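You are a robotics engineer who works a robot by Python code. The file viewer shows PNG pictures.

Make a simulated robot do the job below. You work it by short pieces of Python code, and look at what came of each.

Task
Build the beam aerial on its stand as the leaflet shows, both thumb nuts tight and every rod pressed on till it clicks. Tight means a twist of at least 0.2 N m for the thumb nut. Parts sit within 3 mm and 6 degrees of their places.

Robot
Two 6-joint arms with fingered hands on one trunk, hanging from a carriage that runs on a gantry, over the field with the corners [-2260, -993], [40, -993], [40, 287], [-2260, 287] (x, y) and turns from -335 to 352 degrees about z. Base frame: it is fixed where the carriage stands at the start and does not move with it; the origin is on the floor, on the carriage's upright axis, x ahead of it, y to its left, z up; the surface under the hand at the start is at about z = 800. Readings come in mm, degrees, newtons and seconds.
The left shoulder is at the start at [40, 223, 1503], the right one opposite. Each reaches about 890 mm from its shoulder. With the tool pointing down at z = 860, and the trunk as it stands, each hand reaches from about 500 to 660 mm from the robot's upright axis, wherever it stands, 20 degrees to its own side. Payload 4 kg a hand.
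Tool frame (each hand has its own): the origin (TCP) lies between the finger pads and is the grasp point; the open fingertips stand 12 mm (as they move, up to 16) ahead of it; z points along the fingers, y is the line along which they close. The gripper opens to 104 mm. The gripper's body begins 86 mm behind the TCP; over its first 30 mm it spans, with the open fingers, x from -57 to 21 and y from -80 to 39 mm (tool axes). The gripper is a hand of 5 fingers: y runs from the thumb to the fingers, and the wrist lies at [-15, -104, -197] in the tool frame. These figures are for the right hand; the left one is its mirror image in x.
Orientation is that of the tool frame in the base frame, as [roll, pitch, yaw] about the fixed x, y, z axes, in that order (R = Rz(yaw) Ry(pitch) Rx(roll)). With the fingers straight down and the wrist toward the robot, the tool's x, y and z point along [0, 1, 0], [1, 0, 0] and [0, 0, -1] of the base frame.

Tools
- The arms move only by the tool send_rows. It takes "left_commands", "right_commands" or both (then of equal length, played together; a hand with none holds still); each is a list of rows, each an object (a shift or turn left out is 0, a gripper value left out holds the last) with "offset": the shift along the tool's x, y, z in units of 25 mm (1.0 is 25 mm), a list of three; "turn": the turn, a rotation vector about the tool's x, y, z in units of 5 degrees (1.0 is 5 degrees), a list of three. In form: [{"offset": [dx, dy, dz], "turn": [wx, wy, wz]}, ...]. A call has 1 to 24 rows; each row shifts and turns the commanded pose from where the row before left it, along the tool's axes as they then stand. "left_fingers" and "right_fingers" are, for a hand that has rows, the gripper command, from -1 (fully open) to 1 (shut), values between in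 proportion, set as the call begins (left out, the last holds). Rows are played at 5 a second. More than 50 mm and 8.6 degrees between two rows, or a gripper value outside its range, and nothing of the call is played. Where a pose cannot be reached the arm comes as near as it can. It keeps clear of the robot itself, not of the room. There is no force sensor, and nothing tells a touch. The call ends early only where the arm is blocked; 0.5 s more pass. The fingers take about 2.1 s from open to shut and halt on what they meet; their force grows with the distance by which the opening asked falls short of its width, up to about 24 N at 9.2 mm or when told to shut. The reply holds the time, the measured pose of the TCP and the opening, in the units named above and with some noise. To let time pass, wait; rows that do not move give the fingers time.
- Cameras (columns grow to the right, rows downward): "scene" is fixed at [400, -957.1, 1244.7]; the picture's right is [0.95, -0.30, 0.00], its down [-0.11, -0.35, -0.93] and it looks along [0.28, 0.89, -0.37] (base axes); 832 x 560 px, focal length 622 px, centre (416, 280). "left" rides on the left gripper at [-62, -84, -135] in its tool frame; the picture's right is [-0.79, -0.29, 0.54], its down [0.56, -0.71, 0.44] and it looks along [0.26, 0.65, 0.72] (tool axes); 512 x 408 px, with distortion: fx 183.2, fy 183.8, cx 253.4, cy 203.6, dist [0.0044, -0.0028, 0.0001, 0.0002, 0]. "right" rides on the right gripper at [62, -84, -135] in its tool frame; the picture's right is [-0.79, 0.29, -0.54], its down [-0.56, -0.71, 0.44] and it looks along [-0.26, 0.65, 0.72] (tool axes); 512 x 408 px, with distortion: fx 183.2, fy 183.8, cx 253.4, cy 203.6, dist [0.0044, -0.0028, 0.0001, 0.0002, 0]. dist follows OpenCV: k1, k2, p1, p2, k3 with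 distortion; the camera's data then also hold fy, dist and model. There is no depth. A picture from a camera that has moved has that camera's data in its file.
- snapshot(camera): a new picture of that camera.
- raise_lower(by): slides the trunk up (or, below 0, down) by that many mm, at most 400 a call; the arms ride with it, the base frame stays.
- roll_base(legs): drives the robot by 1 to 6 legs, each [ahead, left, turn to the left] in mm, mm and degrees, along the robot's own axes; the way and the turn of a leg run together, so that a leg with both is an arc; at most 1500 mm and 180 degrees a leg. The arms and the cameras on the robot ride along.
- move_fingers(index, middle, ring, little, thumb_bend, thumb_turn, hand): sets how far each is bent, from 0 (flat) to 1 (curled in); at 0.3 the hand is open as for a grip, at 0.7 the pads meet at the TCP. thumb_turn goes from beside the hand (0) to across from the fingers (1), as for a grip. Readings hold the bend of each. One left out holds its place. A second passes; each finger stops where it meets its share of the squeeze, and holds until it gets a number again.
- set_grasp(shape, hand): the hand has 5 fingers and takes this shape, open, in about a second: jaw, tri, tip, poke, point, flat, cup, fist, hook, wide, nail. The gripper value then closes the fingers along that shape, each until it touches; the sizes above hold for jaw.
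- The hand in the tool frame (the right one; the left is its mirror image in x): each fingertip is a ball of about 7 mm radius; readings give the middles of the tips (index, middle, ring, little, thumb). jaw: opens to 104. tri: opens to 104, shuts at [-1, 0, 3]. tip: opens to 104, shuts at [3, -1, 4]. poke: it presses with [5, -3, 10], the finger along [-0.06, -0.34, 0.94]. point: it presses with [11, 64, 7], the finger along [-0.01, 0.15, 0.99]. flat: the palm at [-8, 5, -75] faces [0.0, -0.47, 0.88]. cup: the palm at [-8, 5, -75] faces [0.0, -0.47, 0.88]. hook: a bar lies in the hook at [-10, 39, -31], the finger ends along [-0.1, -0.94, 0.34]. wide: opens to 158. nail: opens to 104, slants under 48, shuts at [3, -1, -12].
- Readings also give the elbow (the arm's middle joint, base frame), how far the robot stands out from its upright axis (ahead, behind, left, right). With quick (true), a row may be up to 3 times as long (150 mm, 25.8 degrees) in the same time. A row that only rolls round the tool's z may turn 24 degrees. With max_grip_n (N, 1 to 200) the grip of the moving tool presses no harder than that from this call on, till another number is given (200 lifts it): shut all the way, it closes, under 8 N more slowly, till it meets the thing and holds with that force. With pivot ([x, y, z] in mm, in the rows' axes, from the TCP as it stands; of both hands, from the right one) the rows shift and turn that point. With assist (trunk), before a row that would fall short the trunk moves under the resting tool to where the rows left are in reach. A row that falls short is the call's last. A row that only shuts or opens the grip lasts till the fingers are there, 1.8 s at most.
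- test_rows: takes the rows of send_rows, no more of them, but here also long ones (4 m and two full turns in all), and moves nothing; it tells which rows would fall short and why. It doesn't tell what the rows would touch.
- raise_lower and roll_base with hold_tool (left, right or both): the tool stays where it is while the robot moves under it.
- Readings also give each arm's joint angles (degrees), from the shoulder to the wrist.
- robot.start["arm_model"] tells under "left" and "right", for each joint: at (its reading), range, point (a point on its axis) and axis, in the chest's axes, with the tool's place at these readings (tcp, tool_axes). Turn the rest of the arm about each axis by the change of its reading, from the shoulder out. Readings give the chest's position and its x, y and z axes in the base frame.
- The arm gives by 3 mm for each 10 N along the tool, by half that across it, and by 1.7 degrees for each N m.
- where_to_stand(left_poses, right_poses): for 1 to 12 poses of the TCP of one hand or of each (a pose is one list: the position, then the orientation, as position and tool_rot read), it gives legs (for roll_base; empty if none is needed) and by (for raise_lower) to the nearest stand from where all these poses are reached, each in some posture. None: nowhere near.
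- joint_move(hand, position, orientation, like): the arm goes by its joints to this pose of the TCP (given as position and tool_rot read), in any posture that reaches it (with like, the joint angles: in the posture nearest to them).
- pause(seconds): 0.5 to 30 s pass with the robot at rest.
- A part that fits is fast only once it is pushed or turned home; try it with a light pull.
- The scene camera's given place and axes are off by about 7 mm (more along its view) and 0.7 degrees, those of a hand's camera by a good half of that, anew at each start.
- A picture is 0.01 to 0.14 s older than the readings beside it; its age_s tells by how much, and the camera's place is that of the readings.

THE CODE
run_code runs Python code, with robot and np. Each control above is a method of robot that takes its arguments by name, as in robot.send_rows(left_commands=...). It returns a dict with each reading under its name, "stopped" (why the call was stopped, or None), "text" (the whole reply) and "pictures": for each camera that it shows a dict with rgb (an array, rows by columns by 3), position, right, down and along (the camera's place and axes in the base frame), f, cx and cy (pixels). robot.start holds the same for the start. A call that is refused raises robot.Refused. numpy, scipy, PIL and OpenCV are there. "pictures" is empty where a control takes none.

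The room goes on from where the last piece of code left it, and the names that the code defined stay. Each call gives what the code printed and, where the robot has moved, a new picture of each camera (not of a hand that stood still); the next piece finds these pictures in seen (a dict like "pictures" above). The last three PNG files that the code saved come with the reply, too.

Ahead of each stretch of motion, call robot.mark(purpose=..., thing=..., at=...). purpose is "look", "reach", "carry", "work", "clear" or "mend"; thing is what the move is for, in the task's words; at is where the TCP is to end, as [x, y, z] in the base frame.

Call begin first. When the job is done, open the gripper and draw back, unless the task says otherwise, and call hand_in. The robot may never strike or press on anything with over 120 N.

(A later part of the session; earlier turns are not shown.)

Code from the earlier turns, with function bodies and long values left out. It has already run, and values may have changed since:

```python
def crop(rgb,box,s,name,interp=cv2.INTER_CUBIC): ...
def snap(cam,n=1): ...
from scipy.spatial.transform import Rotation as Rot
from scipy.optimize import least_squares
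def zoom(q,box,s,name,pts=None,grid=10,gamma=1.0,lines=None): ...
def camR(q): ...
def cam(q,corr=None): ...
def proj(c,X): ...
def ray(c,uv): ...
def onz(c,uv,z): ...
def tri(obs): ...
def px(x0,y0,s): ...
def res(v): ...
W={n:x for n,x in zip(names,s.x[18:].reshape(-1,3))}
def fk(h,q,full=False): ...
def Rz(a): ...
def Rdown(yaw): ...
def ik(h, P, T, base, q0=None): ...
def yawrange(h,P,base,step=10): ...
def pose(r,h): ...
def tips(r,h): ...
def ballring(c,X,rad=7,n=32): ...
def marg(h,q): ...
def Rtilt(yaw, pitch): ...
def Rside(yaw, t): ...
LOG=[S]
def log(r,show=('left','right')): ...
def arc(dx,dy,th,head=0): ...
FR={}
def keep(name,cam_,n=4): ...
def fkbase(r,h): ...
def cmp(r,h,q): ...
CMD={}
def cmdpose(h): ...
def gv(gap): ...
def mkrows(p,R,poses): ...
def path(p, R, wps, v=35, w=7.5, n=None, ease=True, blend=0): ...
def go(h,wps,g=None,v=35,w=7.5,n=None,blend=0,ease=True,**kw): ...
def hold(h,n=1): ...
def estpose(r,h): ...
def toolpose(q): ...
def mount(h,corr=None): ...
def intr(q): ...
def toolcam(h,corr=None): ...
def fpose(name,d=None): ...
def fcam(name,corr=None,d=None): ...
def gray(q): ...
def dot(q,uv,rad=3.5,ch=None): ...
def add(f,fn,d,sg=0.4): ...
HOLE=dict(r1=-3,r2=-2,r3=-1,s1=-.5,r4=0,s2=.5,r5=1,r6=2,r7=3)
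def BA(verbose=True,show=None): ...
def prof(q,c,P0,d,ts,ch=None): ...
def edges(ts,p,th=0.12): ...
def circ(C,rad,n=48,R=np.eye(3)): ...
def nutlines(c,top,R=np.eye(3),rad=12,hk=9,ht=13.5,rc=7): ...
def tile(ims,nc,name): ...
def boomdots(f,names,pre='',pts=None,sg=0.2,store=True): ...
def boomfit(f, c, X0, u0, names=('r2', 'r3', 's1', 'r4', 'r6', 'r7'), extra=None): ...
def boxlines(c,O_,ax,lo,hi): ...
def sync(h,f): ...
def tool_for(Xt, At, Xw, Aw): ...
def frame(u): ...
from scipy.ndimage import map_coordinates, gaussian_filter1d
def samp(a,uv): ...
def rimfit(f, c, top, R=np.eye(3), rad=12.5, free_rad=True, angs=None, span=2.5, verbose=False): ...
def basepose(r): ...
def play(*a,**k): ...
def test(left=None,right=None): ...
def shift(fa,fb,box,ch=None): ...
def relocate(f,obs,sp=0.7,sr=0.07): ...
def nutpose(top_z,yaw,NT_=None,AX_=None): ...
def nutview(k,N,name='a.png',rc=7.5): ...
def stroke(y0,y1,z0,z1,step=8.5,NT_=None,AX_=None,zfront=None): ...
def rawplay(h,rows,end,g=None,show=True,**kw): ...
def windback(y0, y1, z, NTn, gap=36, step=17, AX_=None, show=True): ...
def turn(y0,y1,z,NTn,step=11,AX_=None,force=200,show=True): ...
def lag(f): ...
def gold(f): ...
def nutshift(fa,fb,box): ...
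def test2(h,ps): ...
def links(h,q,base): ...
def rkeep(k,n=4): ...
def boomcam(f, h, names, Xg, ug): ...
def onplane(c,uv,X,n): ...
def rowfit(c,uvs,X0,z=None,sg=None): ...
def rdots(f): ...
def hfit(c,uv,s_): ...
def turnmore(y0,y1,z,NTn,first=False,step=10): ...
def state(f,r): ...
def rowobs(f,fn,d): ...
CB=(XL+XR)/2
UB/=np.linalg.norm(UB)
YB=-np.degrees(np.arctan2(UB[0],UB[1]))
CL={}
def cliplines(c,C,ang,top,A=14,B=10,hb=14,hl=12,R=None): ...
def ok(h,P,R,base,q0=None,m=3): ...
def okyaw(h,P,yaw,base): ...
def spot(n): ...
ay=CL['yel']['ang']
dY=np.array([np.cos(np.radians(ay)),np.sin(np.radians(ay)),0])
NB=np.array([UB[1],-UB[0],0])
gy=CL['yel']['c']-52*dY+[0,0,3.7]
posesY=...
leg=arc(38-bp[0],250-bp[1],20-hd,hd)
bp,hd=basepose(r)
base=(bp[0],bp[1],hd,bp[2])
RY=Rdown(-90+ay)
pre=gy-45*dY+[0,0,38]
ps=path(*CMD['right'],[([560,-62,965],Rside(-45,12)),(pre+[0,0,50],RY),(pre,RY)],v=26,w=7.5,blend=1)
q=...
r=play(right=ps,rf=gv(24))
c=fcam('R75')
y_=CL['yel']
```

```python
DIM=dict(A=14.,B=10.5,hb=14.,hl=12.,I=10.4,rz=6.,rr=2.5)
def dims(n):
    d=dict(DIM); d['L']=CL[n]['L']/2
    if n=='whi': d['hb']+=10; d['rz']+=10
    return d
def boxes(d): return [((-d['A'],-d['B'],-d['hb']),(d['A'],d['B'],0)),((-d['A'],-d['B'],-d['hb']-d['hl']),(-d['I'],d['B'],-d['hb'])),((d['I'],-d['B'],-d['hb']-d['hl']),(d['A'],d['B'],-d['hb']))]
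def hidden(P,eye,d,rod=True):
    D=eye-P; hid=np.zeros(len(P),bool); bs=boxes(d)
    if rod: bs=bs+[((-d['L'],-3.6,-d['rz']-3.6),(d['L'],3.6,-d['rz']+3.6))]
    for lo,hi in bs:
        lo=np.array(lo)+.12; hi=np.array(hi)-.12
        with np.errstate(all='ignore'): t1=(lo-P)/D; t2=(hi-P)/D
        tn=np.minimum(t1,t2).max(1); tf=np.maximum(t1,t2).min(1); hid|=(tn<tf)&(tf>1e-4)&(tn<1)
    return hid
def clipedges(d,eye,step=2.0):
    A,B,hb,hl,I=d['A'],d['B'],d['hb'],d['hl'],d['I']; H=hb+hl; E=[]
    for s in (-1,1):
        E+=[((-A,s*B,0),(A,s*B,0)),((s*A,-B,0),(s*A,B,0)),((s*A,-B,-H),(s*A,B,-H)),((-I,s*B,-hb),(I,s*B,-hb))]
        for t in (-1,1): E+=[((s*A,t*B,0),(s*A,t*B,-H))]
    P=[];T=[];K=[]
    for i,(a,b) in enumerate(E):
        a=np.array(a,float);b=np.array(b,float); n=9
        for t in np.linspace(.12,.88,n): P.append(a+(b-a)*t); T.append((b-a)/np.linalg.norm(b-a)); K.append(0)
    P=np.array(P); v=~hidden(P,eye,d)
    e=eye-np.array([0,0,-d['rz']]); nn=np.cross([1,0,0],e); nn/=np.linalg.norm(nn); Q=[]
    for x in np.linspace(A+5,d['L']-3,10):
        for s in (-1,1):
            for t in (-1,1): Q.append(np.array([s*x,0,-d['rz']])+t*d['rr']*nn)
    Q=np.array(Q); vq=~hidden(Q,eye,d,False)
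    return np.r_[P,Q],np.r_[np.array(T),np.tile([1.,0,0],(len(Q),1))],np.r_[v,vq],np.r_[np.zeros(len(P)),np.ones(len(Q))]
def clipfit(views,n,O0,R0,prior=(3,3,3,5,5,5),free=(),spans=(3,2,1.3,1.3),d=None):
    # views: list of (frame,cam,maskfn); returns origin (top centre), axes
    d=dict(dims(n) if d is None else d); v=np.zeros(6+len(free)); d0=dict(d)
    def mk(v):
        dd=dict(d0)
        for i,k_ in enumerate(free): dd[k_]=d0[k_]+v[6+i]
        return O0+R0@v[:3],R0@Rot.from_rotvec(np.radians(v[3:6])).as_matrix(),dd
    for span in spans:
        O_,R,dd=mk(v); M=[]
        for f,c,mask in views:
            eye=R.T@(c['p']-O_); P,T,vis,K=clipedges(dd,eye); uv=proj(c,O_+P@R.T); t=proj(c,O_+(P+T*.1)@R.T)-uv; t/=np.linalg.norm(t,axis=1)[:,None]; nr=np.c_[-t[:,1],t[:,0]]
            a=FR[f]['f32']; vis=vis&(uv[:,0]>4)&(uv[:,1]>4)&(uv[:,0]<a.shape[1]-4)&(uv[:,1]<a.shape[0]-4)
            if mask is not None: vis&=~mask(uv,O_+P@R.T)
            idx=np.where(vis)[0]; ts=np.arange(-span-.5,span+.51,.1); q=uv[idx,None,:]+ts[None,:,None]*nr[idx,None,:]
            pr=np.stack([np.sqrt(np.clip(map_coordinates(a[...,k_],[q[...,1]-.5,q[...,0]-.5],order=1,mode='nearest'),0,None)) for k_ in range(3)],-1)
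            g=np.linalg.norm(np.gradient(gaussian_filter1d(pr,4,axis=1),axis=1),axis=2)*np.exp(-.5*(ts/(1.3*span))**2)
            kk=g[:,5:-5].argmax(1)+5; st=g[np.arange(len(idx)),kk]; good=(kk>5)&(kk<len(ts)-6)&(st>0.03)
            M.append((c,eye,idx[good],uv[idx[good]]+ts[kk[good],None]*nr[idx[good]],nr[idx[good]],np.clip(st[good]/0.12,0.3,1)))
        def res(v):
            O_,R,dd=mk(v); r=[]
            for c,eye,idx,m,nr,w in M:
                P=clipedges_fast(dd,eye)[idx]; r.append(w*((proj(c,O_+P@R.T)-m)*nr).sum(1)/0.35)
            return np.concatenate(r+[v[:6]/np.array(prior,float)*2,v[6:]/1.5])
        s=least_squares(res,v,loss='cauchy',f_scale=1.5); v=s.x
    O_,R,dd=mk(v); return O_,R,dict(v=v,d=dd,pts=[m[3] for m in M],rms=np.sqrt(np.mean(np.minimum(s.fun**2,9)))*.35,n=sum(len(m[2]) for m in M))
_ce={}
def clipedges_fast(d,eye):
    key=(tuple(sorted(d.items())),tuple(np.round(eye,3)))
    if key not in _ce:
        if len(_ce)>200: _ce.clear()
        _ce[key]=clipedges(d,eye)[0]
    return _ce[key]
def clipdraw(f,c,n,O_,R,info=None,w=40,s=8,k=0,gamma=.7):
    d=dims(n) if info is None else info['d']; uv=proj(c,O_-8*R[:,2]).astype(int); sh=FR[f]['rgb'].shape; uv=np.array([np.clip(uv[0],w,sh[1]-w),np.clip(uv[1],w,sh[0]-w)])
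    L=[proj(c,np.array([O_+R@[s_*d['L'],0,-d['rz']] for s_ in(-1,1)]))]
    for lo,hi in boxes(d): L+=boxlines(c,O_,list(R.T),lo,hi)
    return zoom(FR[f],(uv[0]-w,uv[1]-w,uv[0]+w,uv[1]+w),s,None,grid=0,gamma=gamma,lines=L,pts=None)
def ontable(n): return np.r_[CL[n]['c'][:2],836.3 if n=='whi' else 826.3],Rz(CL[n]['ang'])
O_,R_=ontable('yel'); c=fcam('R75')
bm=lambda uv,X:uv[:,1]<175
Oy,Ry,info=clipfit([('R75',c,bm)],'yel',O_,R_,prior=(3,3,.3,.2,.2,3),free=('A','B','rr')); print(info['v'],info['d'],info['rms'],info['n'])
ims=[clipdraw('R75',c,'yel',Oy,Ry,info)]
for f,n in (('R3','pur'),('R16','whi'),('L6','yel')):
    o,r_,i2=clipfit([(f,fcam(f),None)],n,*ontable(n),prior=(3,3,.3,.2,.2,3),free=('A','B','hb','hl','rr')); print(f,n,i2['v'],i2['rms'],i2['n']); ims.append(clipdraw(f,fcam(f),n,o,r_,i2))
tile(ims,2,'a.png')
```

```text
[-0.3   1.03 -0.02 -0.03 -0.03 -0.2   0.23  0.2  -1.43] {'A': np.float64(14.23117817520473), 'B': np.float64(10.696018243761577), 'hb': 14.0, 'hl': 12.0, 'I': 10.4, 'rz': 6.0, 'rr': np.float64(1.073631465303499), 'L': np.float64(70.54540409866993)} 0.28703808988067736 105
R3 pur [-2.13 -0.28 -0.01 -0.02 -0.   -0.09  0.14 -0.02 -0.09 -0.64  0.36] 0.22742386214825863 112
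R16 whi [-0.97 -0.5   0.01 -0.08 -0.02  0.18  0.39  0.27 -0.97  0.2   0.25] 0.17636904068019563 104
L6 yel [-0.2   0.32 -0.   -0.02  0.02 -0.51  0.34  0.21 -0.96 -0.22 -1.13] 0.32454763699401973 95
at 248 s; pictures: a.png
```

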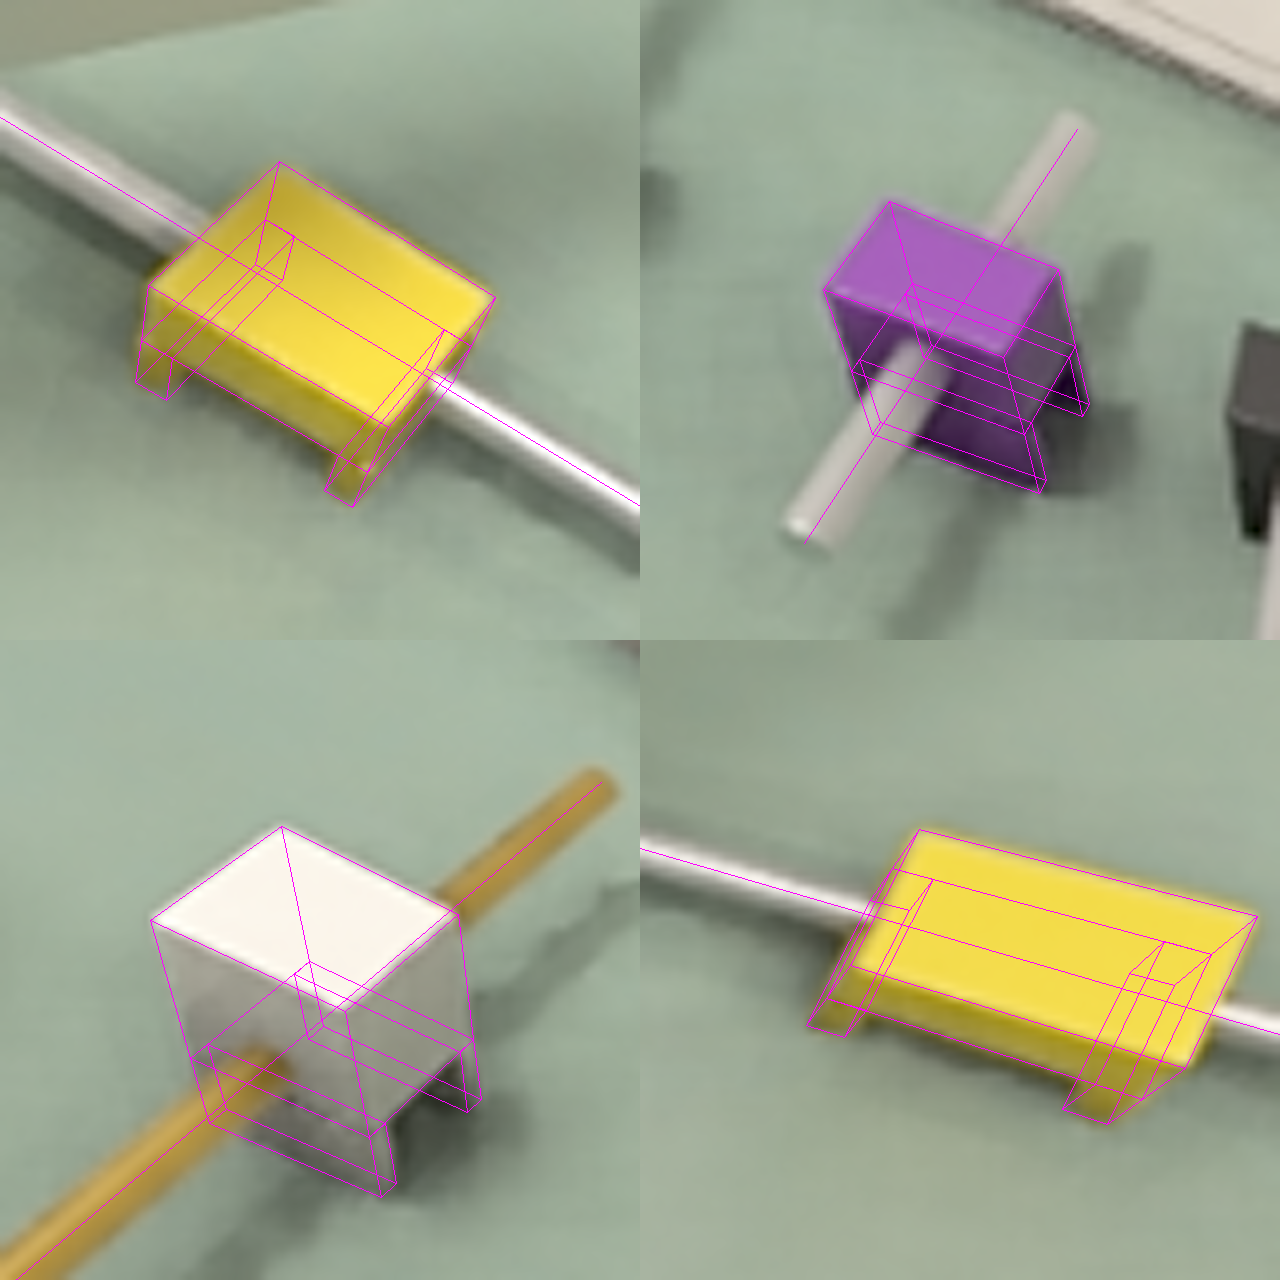

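```python
DIM.update(A=14.2,B=10.7,hb=13.6,hl=12.2,rr=2.7)
sync('right','R75')
ay=np.degrees(np.arctan2(Ry[1,0],Ry[0,0])); RY=Rdown(-90+ay); dY=Ry[:,0].copy(); dY[2]=0
rodp=Oy+[0,0,-6]-52*dY; gy=rodp-RY@np.array([0,-1.5,3.7]); print(gy)
r=go('right',[(gy-10*dY+[0,0,7],RY),(gy,RY)],v=13,blend=.5)
keep('R76','right'); keep('sc76','scene')
c=fcam('R76'); p,R=fpose('R76'); print(p-gy)
o,r_,info=clipfit([('R76',c,lambda uv,X:(uv[:,0]>228)|(uv[:,1]<185))],'yel',Oy,Ry,prior=(3,3,.3,.2,.2,3)); print(info['v'],R.T@(o-p))
zoom(FR['R76'],(100,120,330,320),6,'a.png',grid=20,gamma=.7)
zoom(FR['sc76'],(320,215,420,320),10,'b.png',gamma=.7)
```

```text
[590.39 -30.1  823.98]
t=249.9 stopped=None base=[27.6, 247.6, 20.8] chest=[29.0, 251.0, 1449.6]
 right: p=[592.1, -30.7, 824.6] rot=[179.9, 0.0, 24.2] gap=25.7 q=[8.3, 9.5, 0.0, 61.1, -29.7, -69.1, 96.1]
   tips=[[6.9, 18.5, 4.2], [-9.8, 19.1, 4.1], [-26.1, -7.4, -55.5], [-41.8, -9.1, -62.2], [0.4, -20.4, 3.4]] bend=[0.61, 0.61, 0.95, 0.96, 0.6, 1.0]
   read-cmd right [ 1.71 -0.6   0.62] [-0.09 -0.04 -0.08]
[ 1.44 -0.75  0.18]
[ 0.8  -0.41  0.07 -0.04 -0.02  0.46] [51.78 -2.53 -2.25]
at 250 s; pictures: scene, right, a.png, b.png
```

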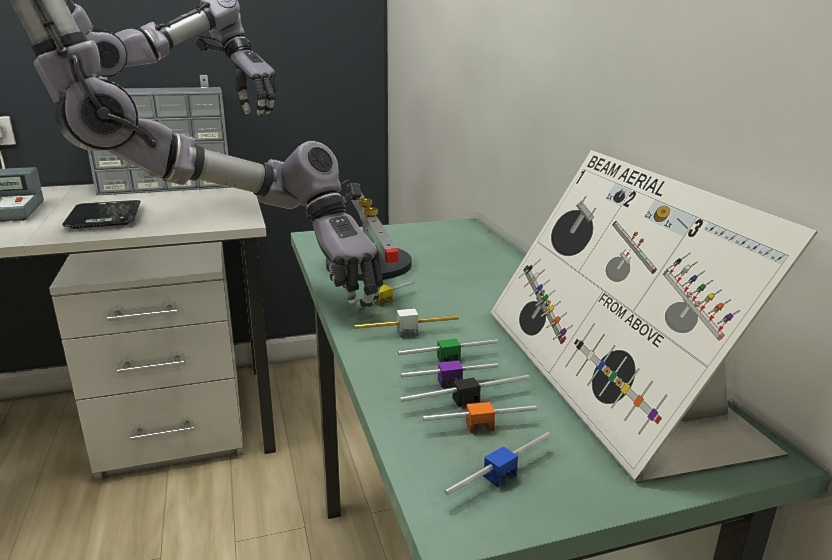

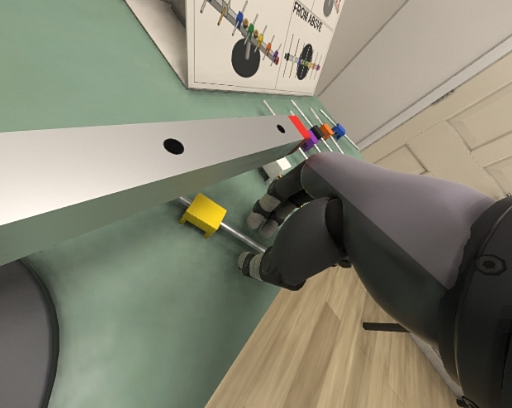

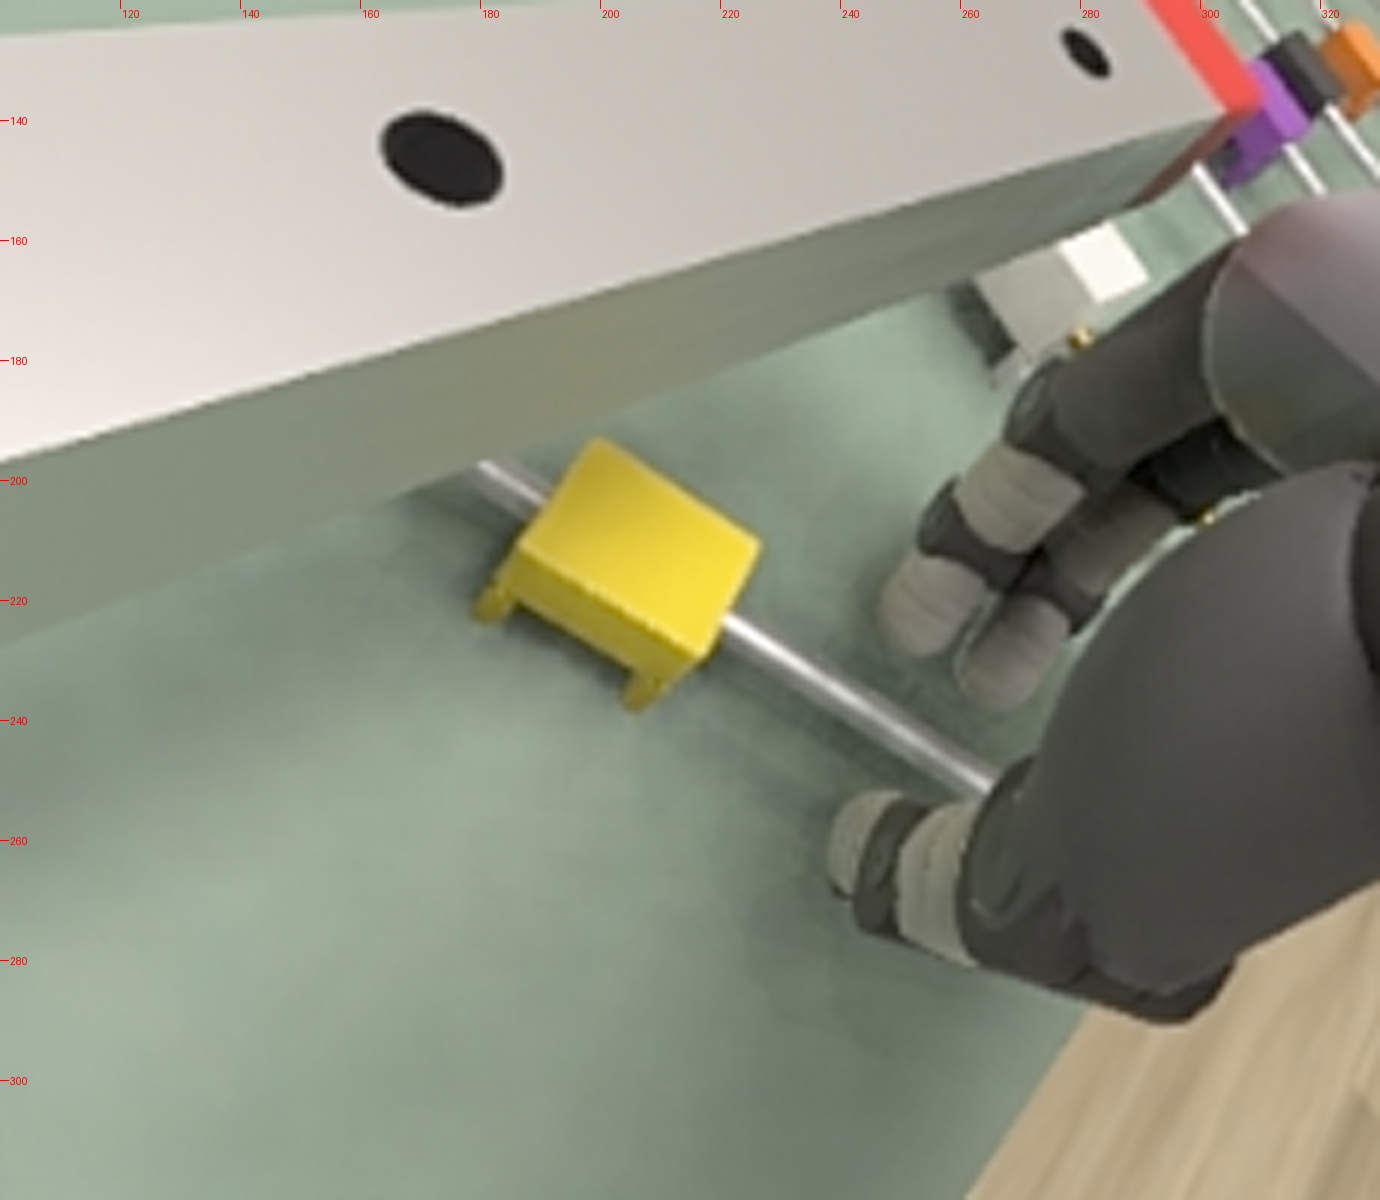

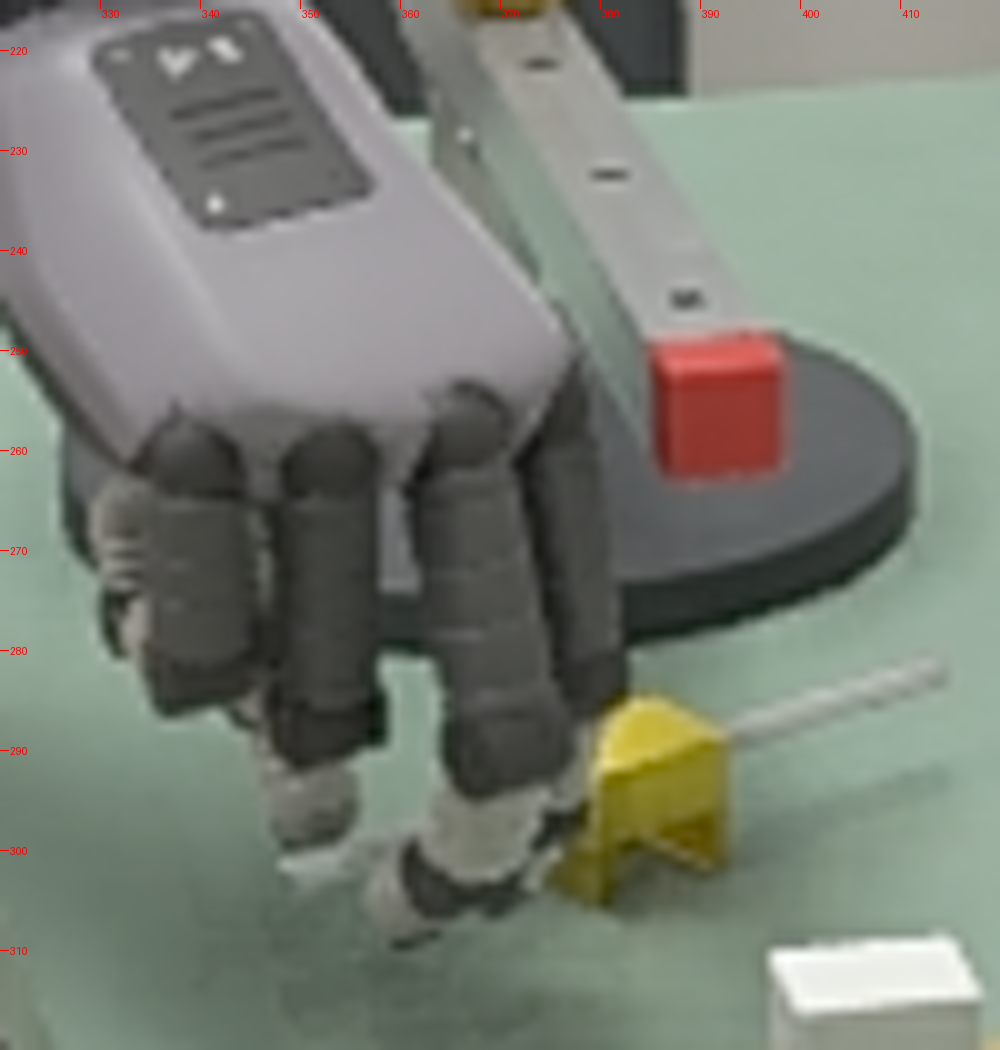

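```python
r=play(right=hold('right'),rf=1.0,max_grip_n=12)
keep('R77','right')
tcr=toolcam('right'); p,R=fpose('R76'); Ot=R.T@(o-p); Rt=R.T@r_
my=lambda uv,X:(uv[:,0]>232)|(uv[:,1]<187)
def inhand(f,n,Ot,Rt,mask,prior=(4,4,2,10,5,8),spans=(5,3,2,1.3,1.3)):
    o,r_,info=clipfit([(f,tcr,mask)],n,Ot,Rt,prior=prior,spans=spans)
    print(f,'in hand',o,np.degrees(Rot.from_matrix(r_@np.diag([1,-1,-1]) if r_[0,0]>0 else r_@np.diag([-1,1,-1])).as_rotvec()),'rms',round(info['rms'],2),info['n'])
    return o,r_,info
Ot,Rt,info=inhand('R77','yel',Ot,Rt,my)
ims=[clipdraw('R77',tcr,'yel',Ot,Rt,info,w=50,s=7)]
robot.mark(purpose='carry',thing='yellow rod',at=(spot('yel')-52*NB+[0,0,14]).tolist())
p,R=CMD['right']
r=go('right',[(p-3*dY+[0,0,10],R),(p-30*dY+[0,0,24],R)],v=12,blend=.5)
keep('R78','right'); keep('sc78','scene')
Ot,Rt,info=inhand('R78','yel',Ot,Rt,my)
ims.append(clipdraw('R78',tcr,'yel',Ot,Rt,info,w=50,s=7)); tile(ims,2,'a.png')
```

```text
t=251.4 stopped=None base=[27.7, 247.6, 20.8] chest=[29.1, 251.0, 1449.6]
 right: p=[592.2, -30.8, 824.7] rot=[179.9, 0.0, 24.2] gap=2.1 q=[8.3, 9.5, 0.0, 61.2, -29.7, -69.1, 96.1]
   tips=[[5.4, 5.8, 3.7], [-10.0, 5.3, 3.7], [-26.1, -7.4, -55.5], [-41.8, -9.1, -62.2], [0.3, -11.8, 3.6]] bend=[0.7, 0.71, 0.96, 0.96, 0.67, 1.0]
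   read-cmd right [ 1.81 -0.7   0.72] [-0.09 -0.04 -0.08]
R77 in hand [50.7  -0.15 -3.08] [-1.37  1.29  5.16] rms 0.29 70
t=252.9 stopped=None base=[27.7, 247.6, 20.8] chest=[29.1, 250.9, 1449.6]
 right: p=[564.3, -42.7, 848.9] rot=[179.9, 0.0, 24.2] gap=0.1 q=[1.4, 11.0, 0.0, 74.0, -27.1, -74.6, 93.6]
   tips=[[6.1, 5.2, 5.7], [-10.2, 3.0, 3.4], [-25.9, -7.3, -54.4], [-41.8, -9.1, -62.2], [-0.1, -6.1, 4.9]] bend=[0.7, 0.71, 0.95, 0.96, 0.7, 1.0]
   read-cmd right [ 1.26 -0.27  0.92] [-0.09 -0.04 -0.08]
R78 in hand [51.79 -0.9  -3.41] [-11.     2.85   9.29] rms 0.29 27
at 253 s; pictures: scene, right, a.png
```

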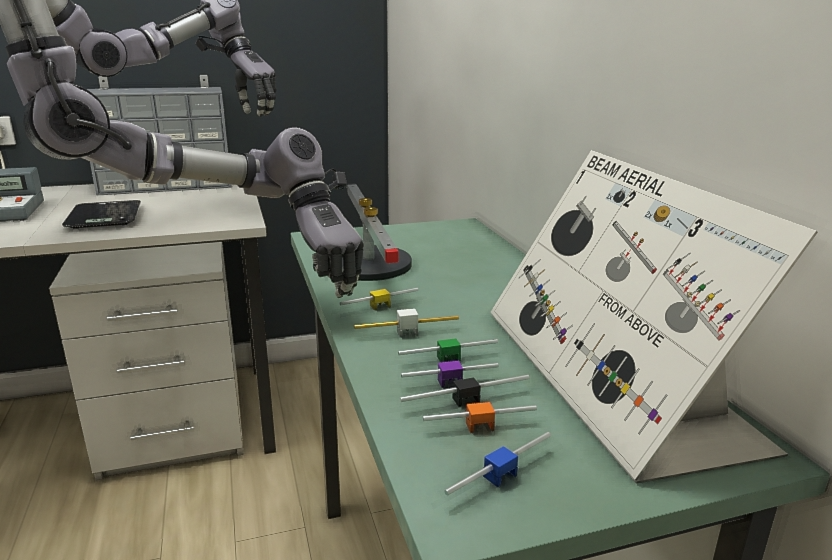

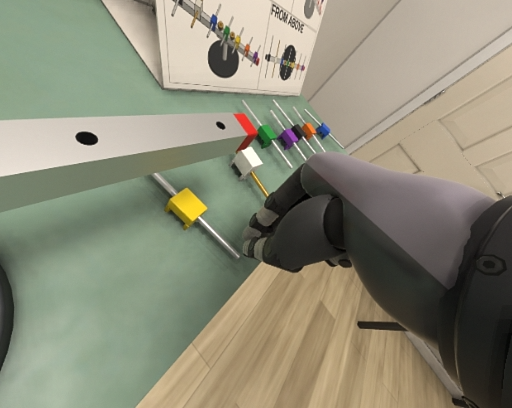

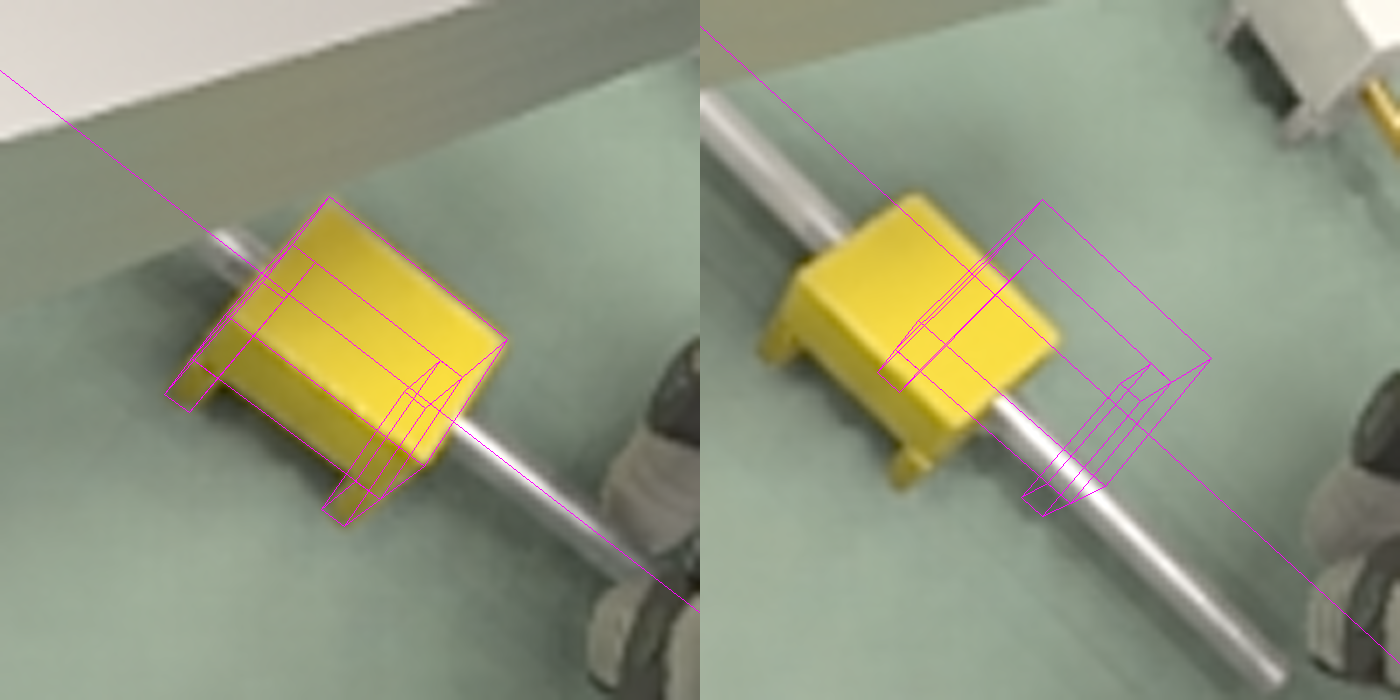

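```python
c=fcam('R78'); e0=onz(c,(238.5,256.5),820.3); g=onz(c,(187.5,203.5),826.3); print(e0,g)
ang=np.degrees(np.arctan2(*(g-e0)[[1,0]]))
Oy,Ry,info=clipfit([('R78',c,lambda uv,X:(uv[:,1]<178))],'yel',g,Rz(ang),prior=(5,5,.3,.2,.2,5)); ay=np.degrees(np.arctan2(Ry[1,0],Ry[0,0])); print(Oy,ay,info['rms'],info['n'])
tile([clipdraw('R78',c,'yel',Oy,Ry,info,w=55,s=6),clipdraw('sc78',fcam('sc78'),'yel',Oy,Ry,info,w=44,s=7)],2,'a.png')
```

```text
[560.6  -34.99 820.3 ] [630.86 -21.55 826.3 ]
[629.56 -23.13 826.35] 10.3683214343657 0.44399679178855717 102
at 253 s; pictures: a.png
```

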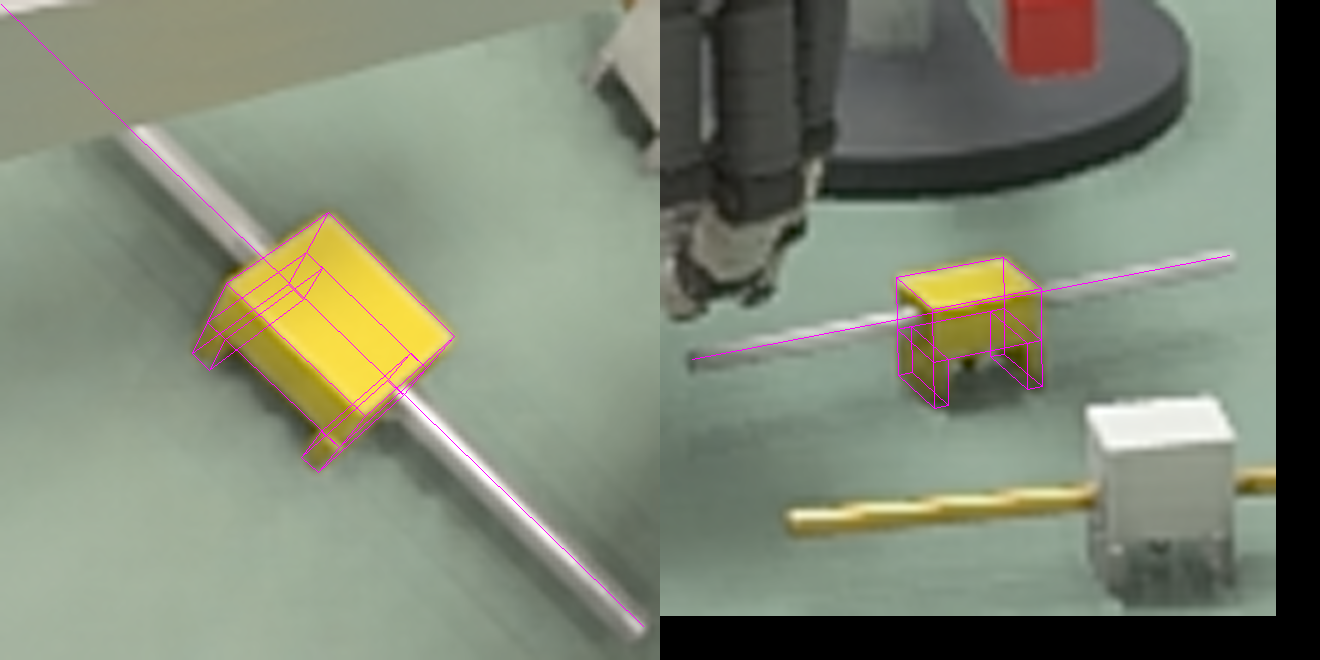

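```python
sync('right','R78'); p,R=CMD['right']
RY=Rdown(-90+ay); dY=Ry[:,0].copy(); dY[2]=0; dY/=np.linalg.norm(dY)
gy=Oy+[0,0,-6]-42*dY-RY@np.array([0,-2.3,1.2]); print(gy)
robot.mark(purpose='mend',thing='yellow rod',at=gy.tolist())
ps=path(p,R,[(gy-18*dY+[0,0,24],RY)],n=3,ease=False)+path(gy-18*dY+[0,0,24],RY,[(gy-5*dY+[0,0,7],RY),(gy,RY)],v=10,blend=.5)
r=play(right=ps,rf=gv(24))
keep('R79','right',3); c=fcam('R79'); p,R=fpose('R79')
o,r_,info=clipfit([('R79',c,lambda uv,X:(uv[:,0]>236)|(uv[:,1]<190))],'yel',Oy,Ry,prior=(3,3,.3,.2,.2,3)); off=R.T@(o-p); print(info['v'],off)
assert abs(off[1]+2.3)<2.5
r=play(right=hold('right'),rf=1.0,max_grip_n=5)
p,R=CMD['right']
r=go('right',[(p-43*dY+[0,0,0.5],R)],v=10)
keep('R80','right'); keep('sc80','scene')
zoom(FR['R80'],(130,150,310,300),6,'a.png',grid=20,gamma=.7)
```

```text
[588.66 -32.95 821.55]
t=255.1 stopped=None base=[27.7, 247.6, 20.8] chest=[29.0, 250.9, 1449.6]
 right: p=[588.0, -32.4, 821.0] rot=[-179.7, 0.1, 10.4] gap=22.9 q=[12.8, 8.8, 0.0, 55.2, -28.8, -75.8, 107.0]
   tips=[[7.4, 19.4, 3.6], [-10.6, 18.9, 3.9], [-25.9, -7.3, -54.4], [-41.8, -9.1, -62.2], [-0.3, -19.2, 2.3]] bend=[0.61, 0.61, 0.95, 0.96, 0.61, 1.0]
   read-cmd right [-0.66  0.55 -0.55] [0.28 0.15 0.03]
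[ 0.36  0.52 -0.04 -0.04 -0.01 -0.34] [42.25 -2.15 -5.09]
t=256.4 stopped=None base=[27.7, 247.6, 20.8] chest=[29.1, 251.0, 1449.6]
 right: p=[587.9, -32.5, 821.0] rot=[-179.7, 0.1, 10.4] gap=4.3 q=[12.7, 8.9, 0.0, 55.3, -28.7, -75.8, 107.0]
   tips=[[6.4, 6.4, 4.4], [-10.5, 6.3, 3.2], [-25.1, -7.0, -57.1], [-41.4, -9.0, -63.0], [-0.1, -10.6, 2.7]] bend=[0.7, 0.7, 0.96, 0.97, 0.67, 1.0]
   read-cmd right [-0.76  0.45 -0.55] [0.28 0.15 0.03]
t=257.9 stopped=None base=[27.7, 247.6, 20.8] chest=[29.0, 251.0, 1449.6]
 right: p=[545.2, -41.2, 822.5] rot=[-179.7, 0.1, 10.4] gap=1.3 q=[4.3, 8.9, 0.0, 66.5, -28.0, -78.8, 106.7]
   tips=[[6.4, 6.4, 4.4], [-9.7, 6.3, 3.7], [-26.8, -5.4, -64.5], [-43.8, -7.3, -69.8], [-0.2, -10.3, 3.3]] bend=[0.7, 0.7, 1.0, 1.0, 0.68, 1.0]
   read-cmd right [-1.16 -0.51  0.45] [0.28 0.15 0.03]
at 258 s; pictures: scene, right, a.png
```

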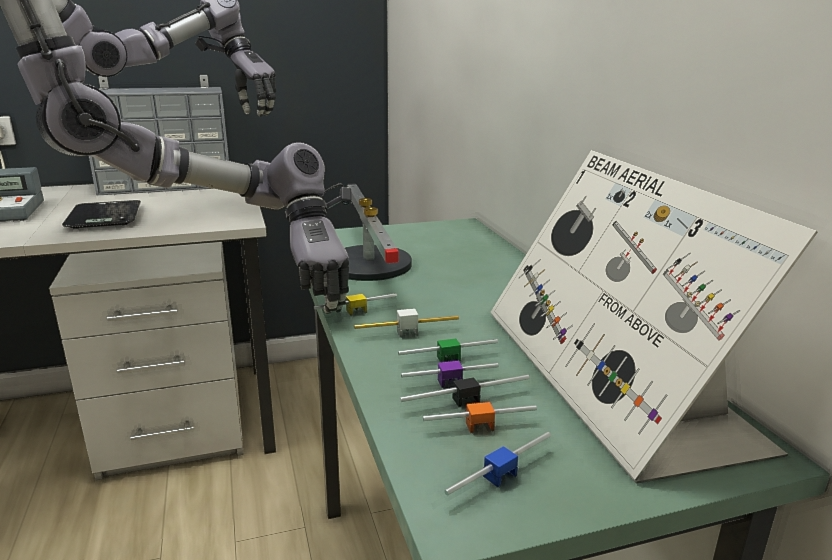

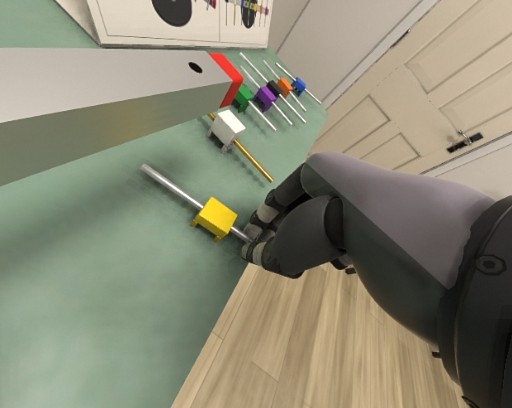

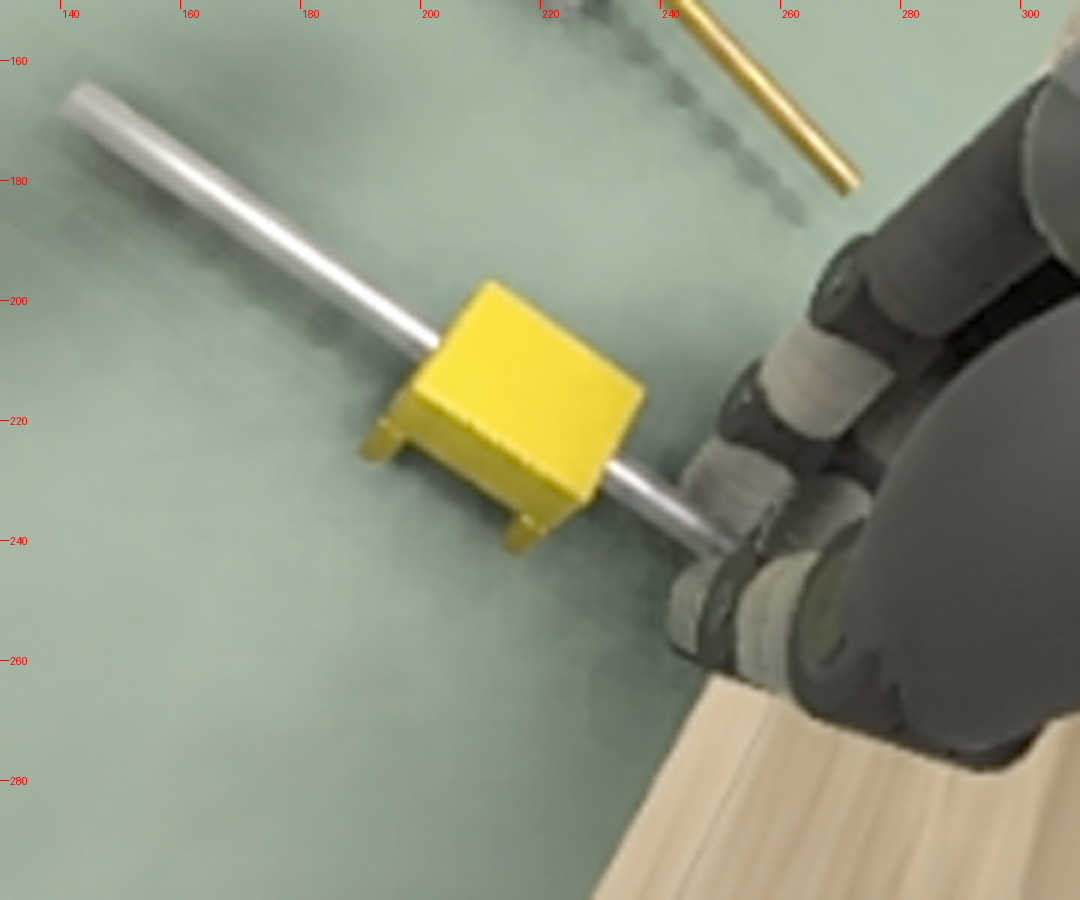

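```python
import inspect
zoom(FR['R80'],(0,0,512,408),2,'a.png',grid=20,gamma=.7)
zoom(FR['sc80'],(0,0,832,560),1,'b.png',grid=0)
```

```text
at 258 s; pictures: a.png, b.png
```

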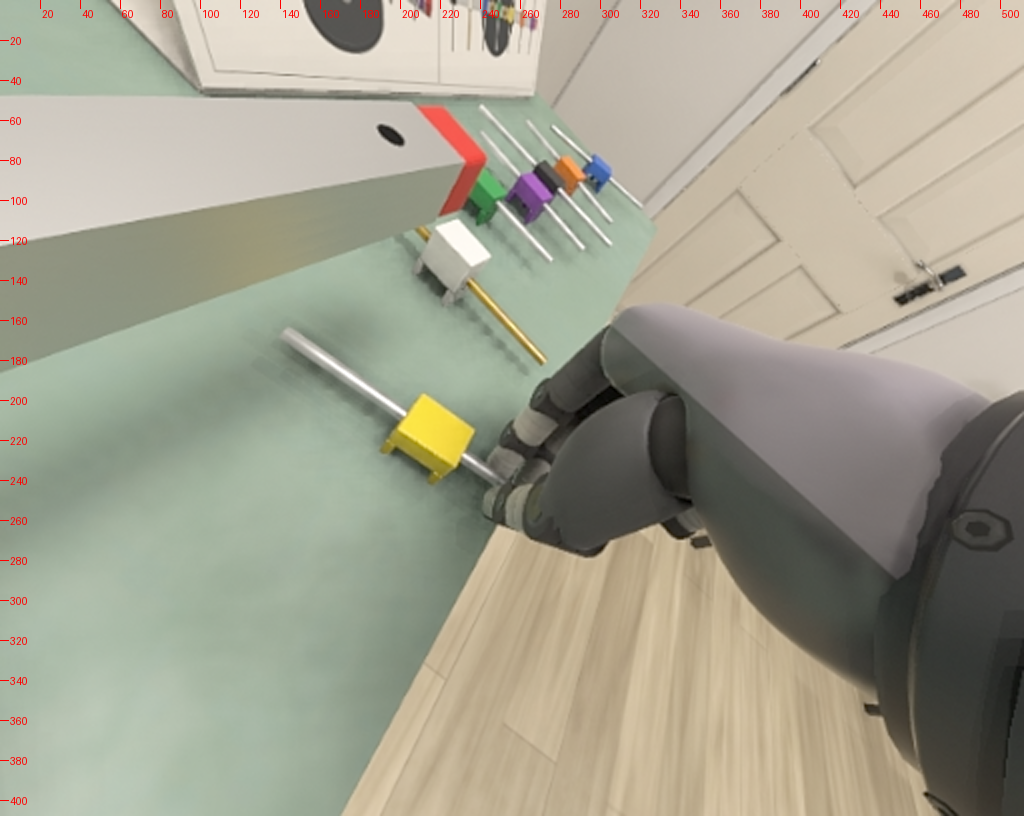

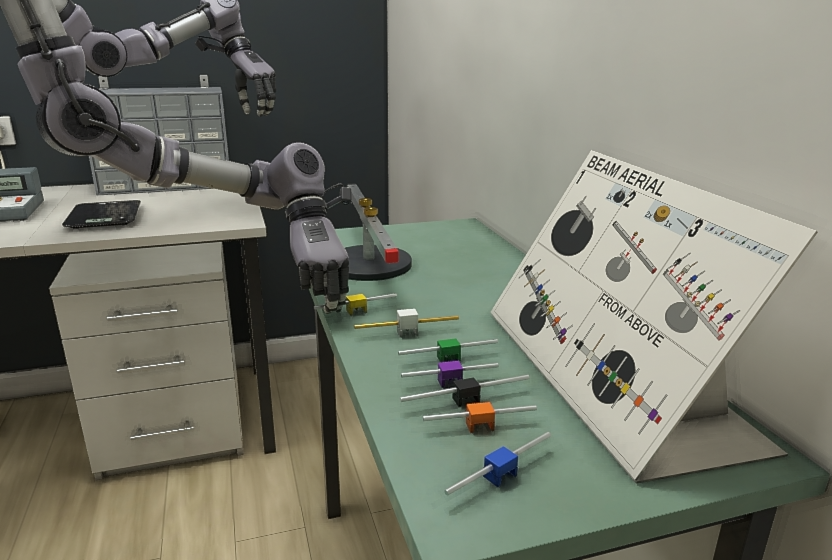

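```python
cR=fcam('R80'); cS=fcam('sc80')
Oy,Ry,inf=clipfit([('R80',cR,None)],'yel',np.array([587,-31,826.3]),Rz(10),prior=(4,4,.3,.2,.2,5),spans=(5,3,2,1.3,1.3))
print(Oy,np.degrees(np.arctan2(Ry[1,0],Ry[0,0])),inf['rms'],inf['n'])
O2,R2,inf2=clipfit([('R80',cR,None),('sc80',cS,None)],'yel',Oy,Ry,prior=(4,4,.3,.2,.2,5))
print(O2,np.degrees(np.arctan2(R2[1,0],R2[0,0])),inf2['rms'],inf2['n'])
tile([clipdraw('R80',cR,'yel',Oy,Ry,inf,w=60,s=5),clipdraw('sc80',cS,'yel',Oy,Ry,inf,w=50,s=6)],2,'a.png')
print(fpose('R80'),CMD['right'][0],DIM,CL['yel'])
print(spot('yel'),CB,UB,NB)
print(LOG[-1]['right_fingertips'],LOG[-1]['right_finger_gap'])
```

```text
[587.33 -31.91 826.3 ] 8.007703708719326 0.36838366935965366 106
[587.33 -32.13 825.94] 7.819926496773748 0.4349887576388229 221
(array([546.15, -40.47, 822.1 ]), array([[ 0.98,  0.18, -0.  ],
       [ 0.18, -0.98,  0.  ],
       [-0.  , -0.  , -1.  ]])) [546.36 -40.69 822.05] {'A': 14.2, 'B': 10.7, 'hb': 13.6, 'hl': 12.2, 'I': 10.4, 'rz': 6.0, 'rr': 2.7} {'c': array([637.88,  -8.16, 820.37]), 'ang': np.float64(24.47115202618381), 'L': np.float64(141.09080819733987)}
[651.84 107.7  910.32] [656.37 175.55 910.32] [0.07 1.   0.  ] [ 1.   -0.07  0.  ]
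[[6.4, 6.4, 4.4], [-9.7, 6.3, 3.7], [-26.8, -5.4, -64.5], [-43.8, -7.3, -69.8], [-0.2, -10.3, 3.3]] 1.3
at 258 s; pictures: a.png
```

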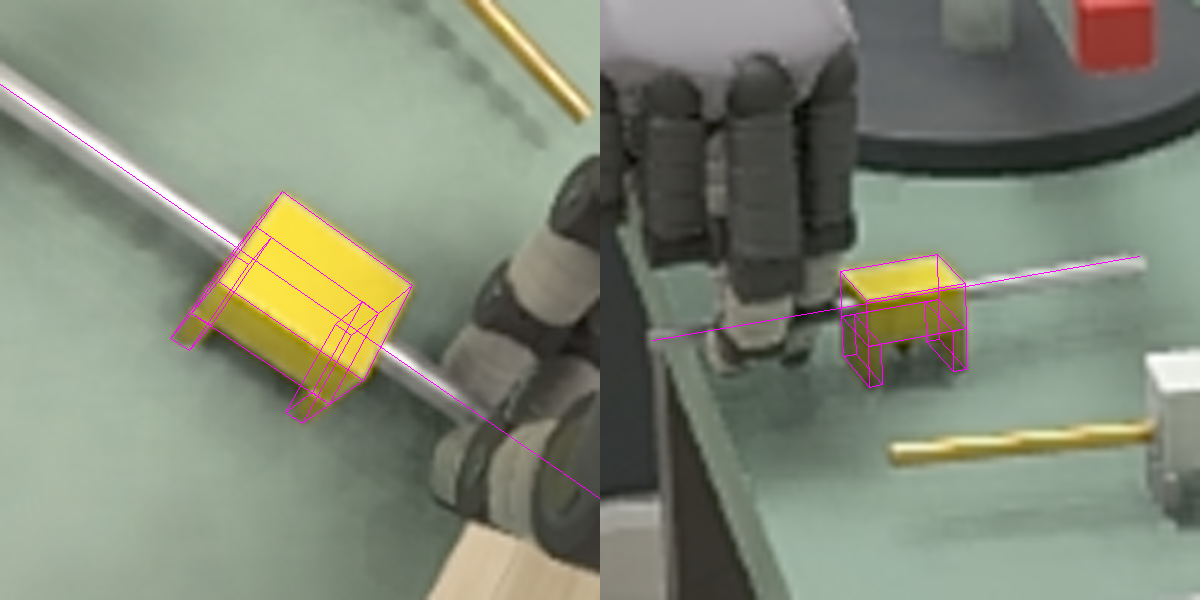

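```python
Oy=np.array([587.33,-32.0,826.3]); ay=7.9
Rg=Rdown(-90+ay); Pg=Oy-Rg@np.array([-1.5,-1,0.3])
print(Pg)
robot.mark(purpose='reach',thing='yellow rod clip',at=[float(x) for x in Pg])
ps=hold('right',2)+path(*CMD['right'],[(Pg,Rg)],n=6)
r=play(right=ps,rf=gv(36),max_grip_n=12)
keep('R81','right'); keep('sc81','scene')
cR=fcam('R81')
O2,R2,inf=clipfit([('R81',cR,None)],'yel',Oy,Rz(ay),prior=(3,3,.3,.2,.2,3))
print(O2,np.degrees(np.arctan2(R2[1,0],R2[0,0])),inf['rms'],inf['n'])
tile([clipdraw('R81',cR,'yel',O2,R2,inf,w=60,s=5),clipdraw('sc81',fcam('sc81'),'yel',O2,R2,inf,w=50,s=6)],2,'a.png')
```

```text
[588.95 -32.78 826.6 ]
t=261.4 stopped=None base=[27.7, 247.6, 20.8] chest=[29.1, 251.0, 1449.6]
 right: p=[587.4, -31.0, 826.4] rot=[-179.8, 0.2, 8.2] gap=34.5 q=[13.1, 8.8, 0.0, 56.2, -28.2, -78.2, 107.9]
   tips=[[8.1, 26.1, 4.0], [-9.1, 24.8, 3.2], [-25.2, -9.1, -54.8], [-42.5, -9.4, -62.2], [0.2, -26.3, 3.3]] bend=[0.56, 0.56, 0.95, 0.96, 0.57, 1.0]
   read-cmd right [-1.55  1.78 -0.2 ] [0.17 0.23 0.3 ]
[587.99 -31.94 826.24] 8.491455806058674 0.4374066532481584 86
at 261 s; pictures: scene, right, a.png
```

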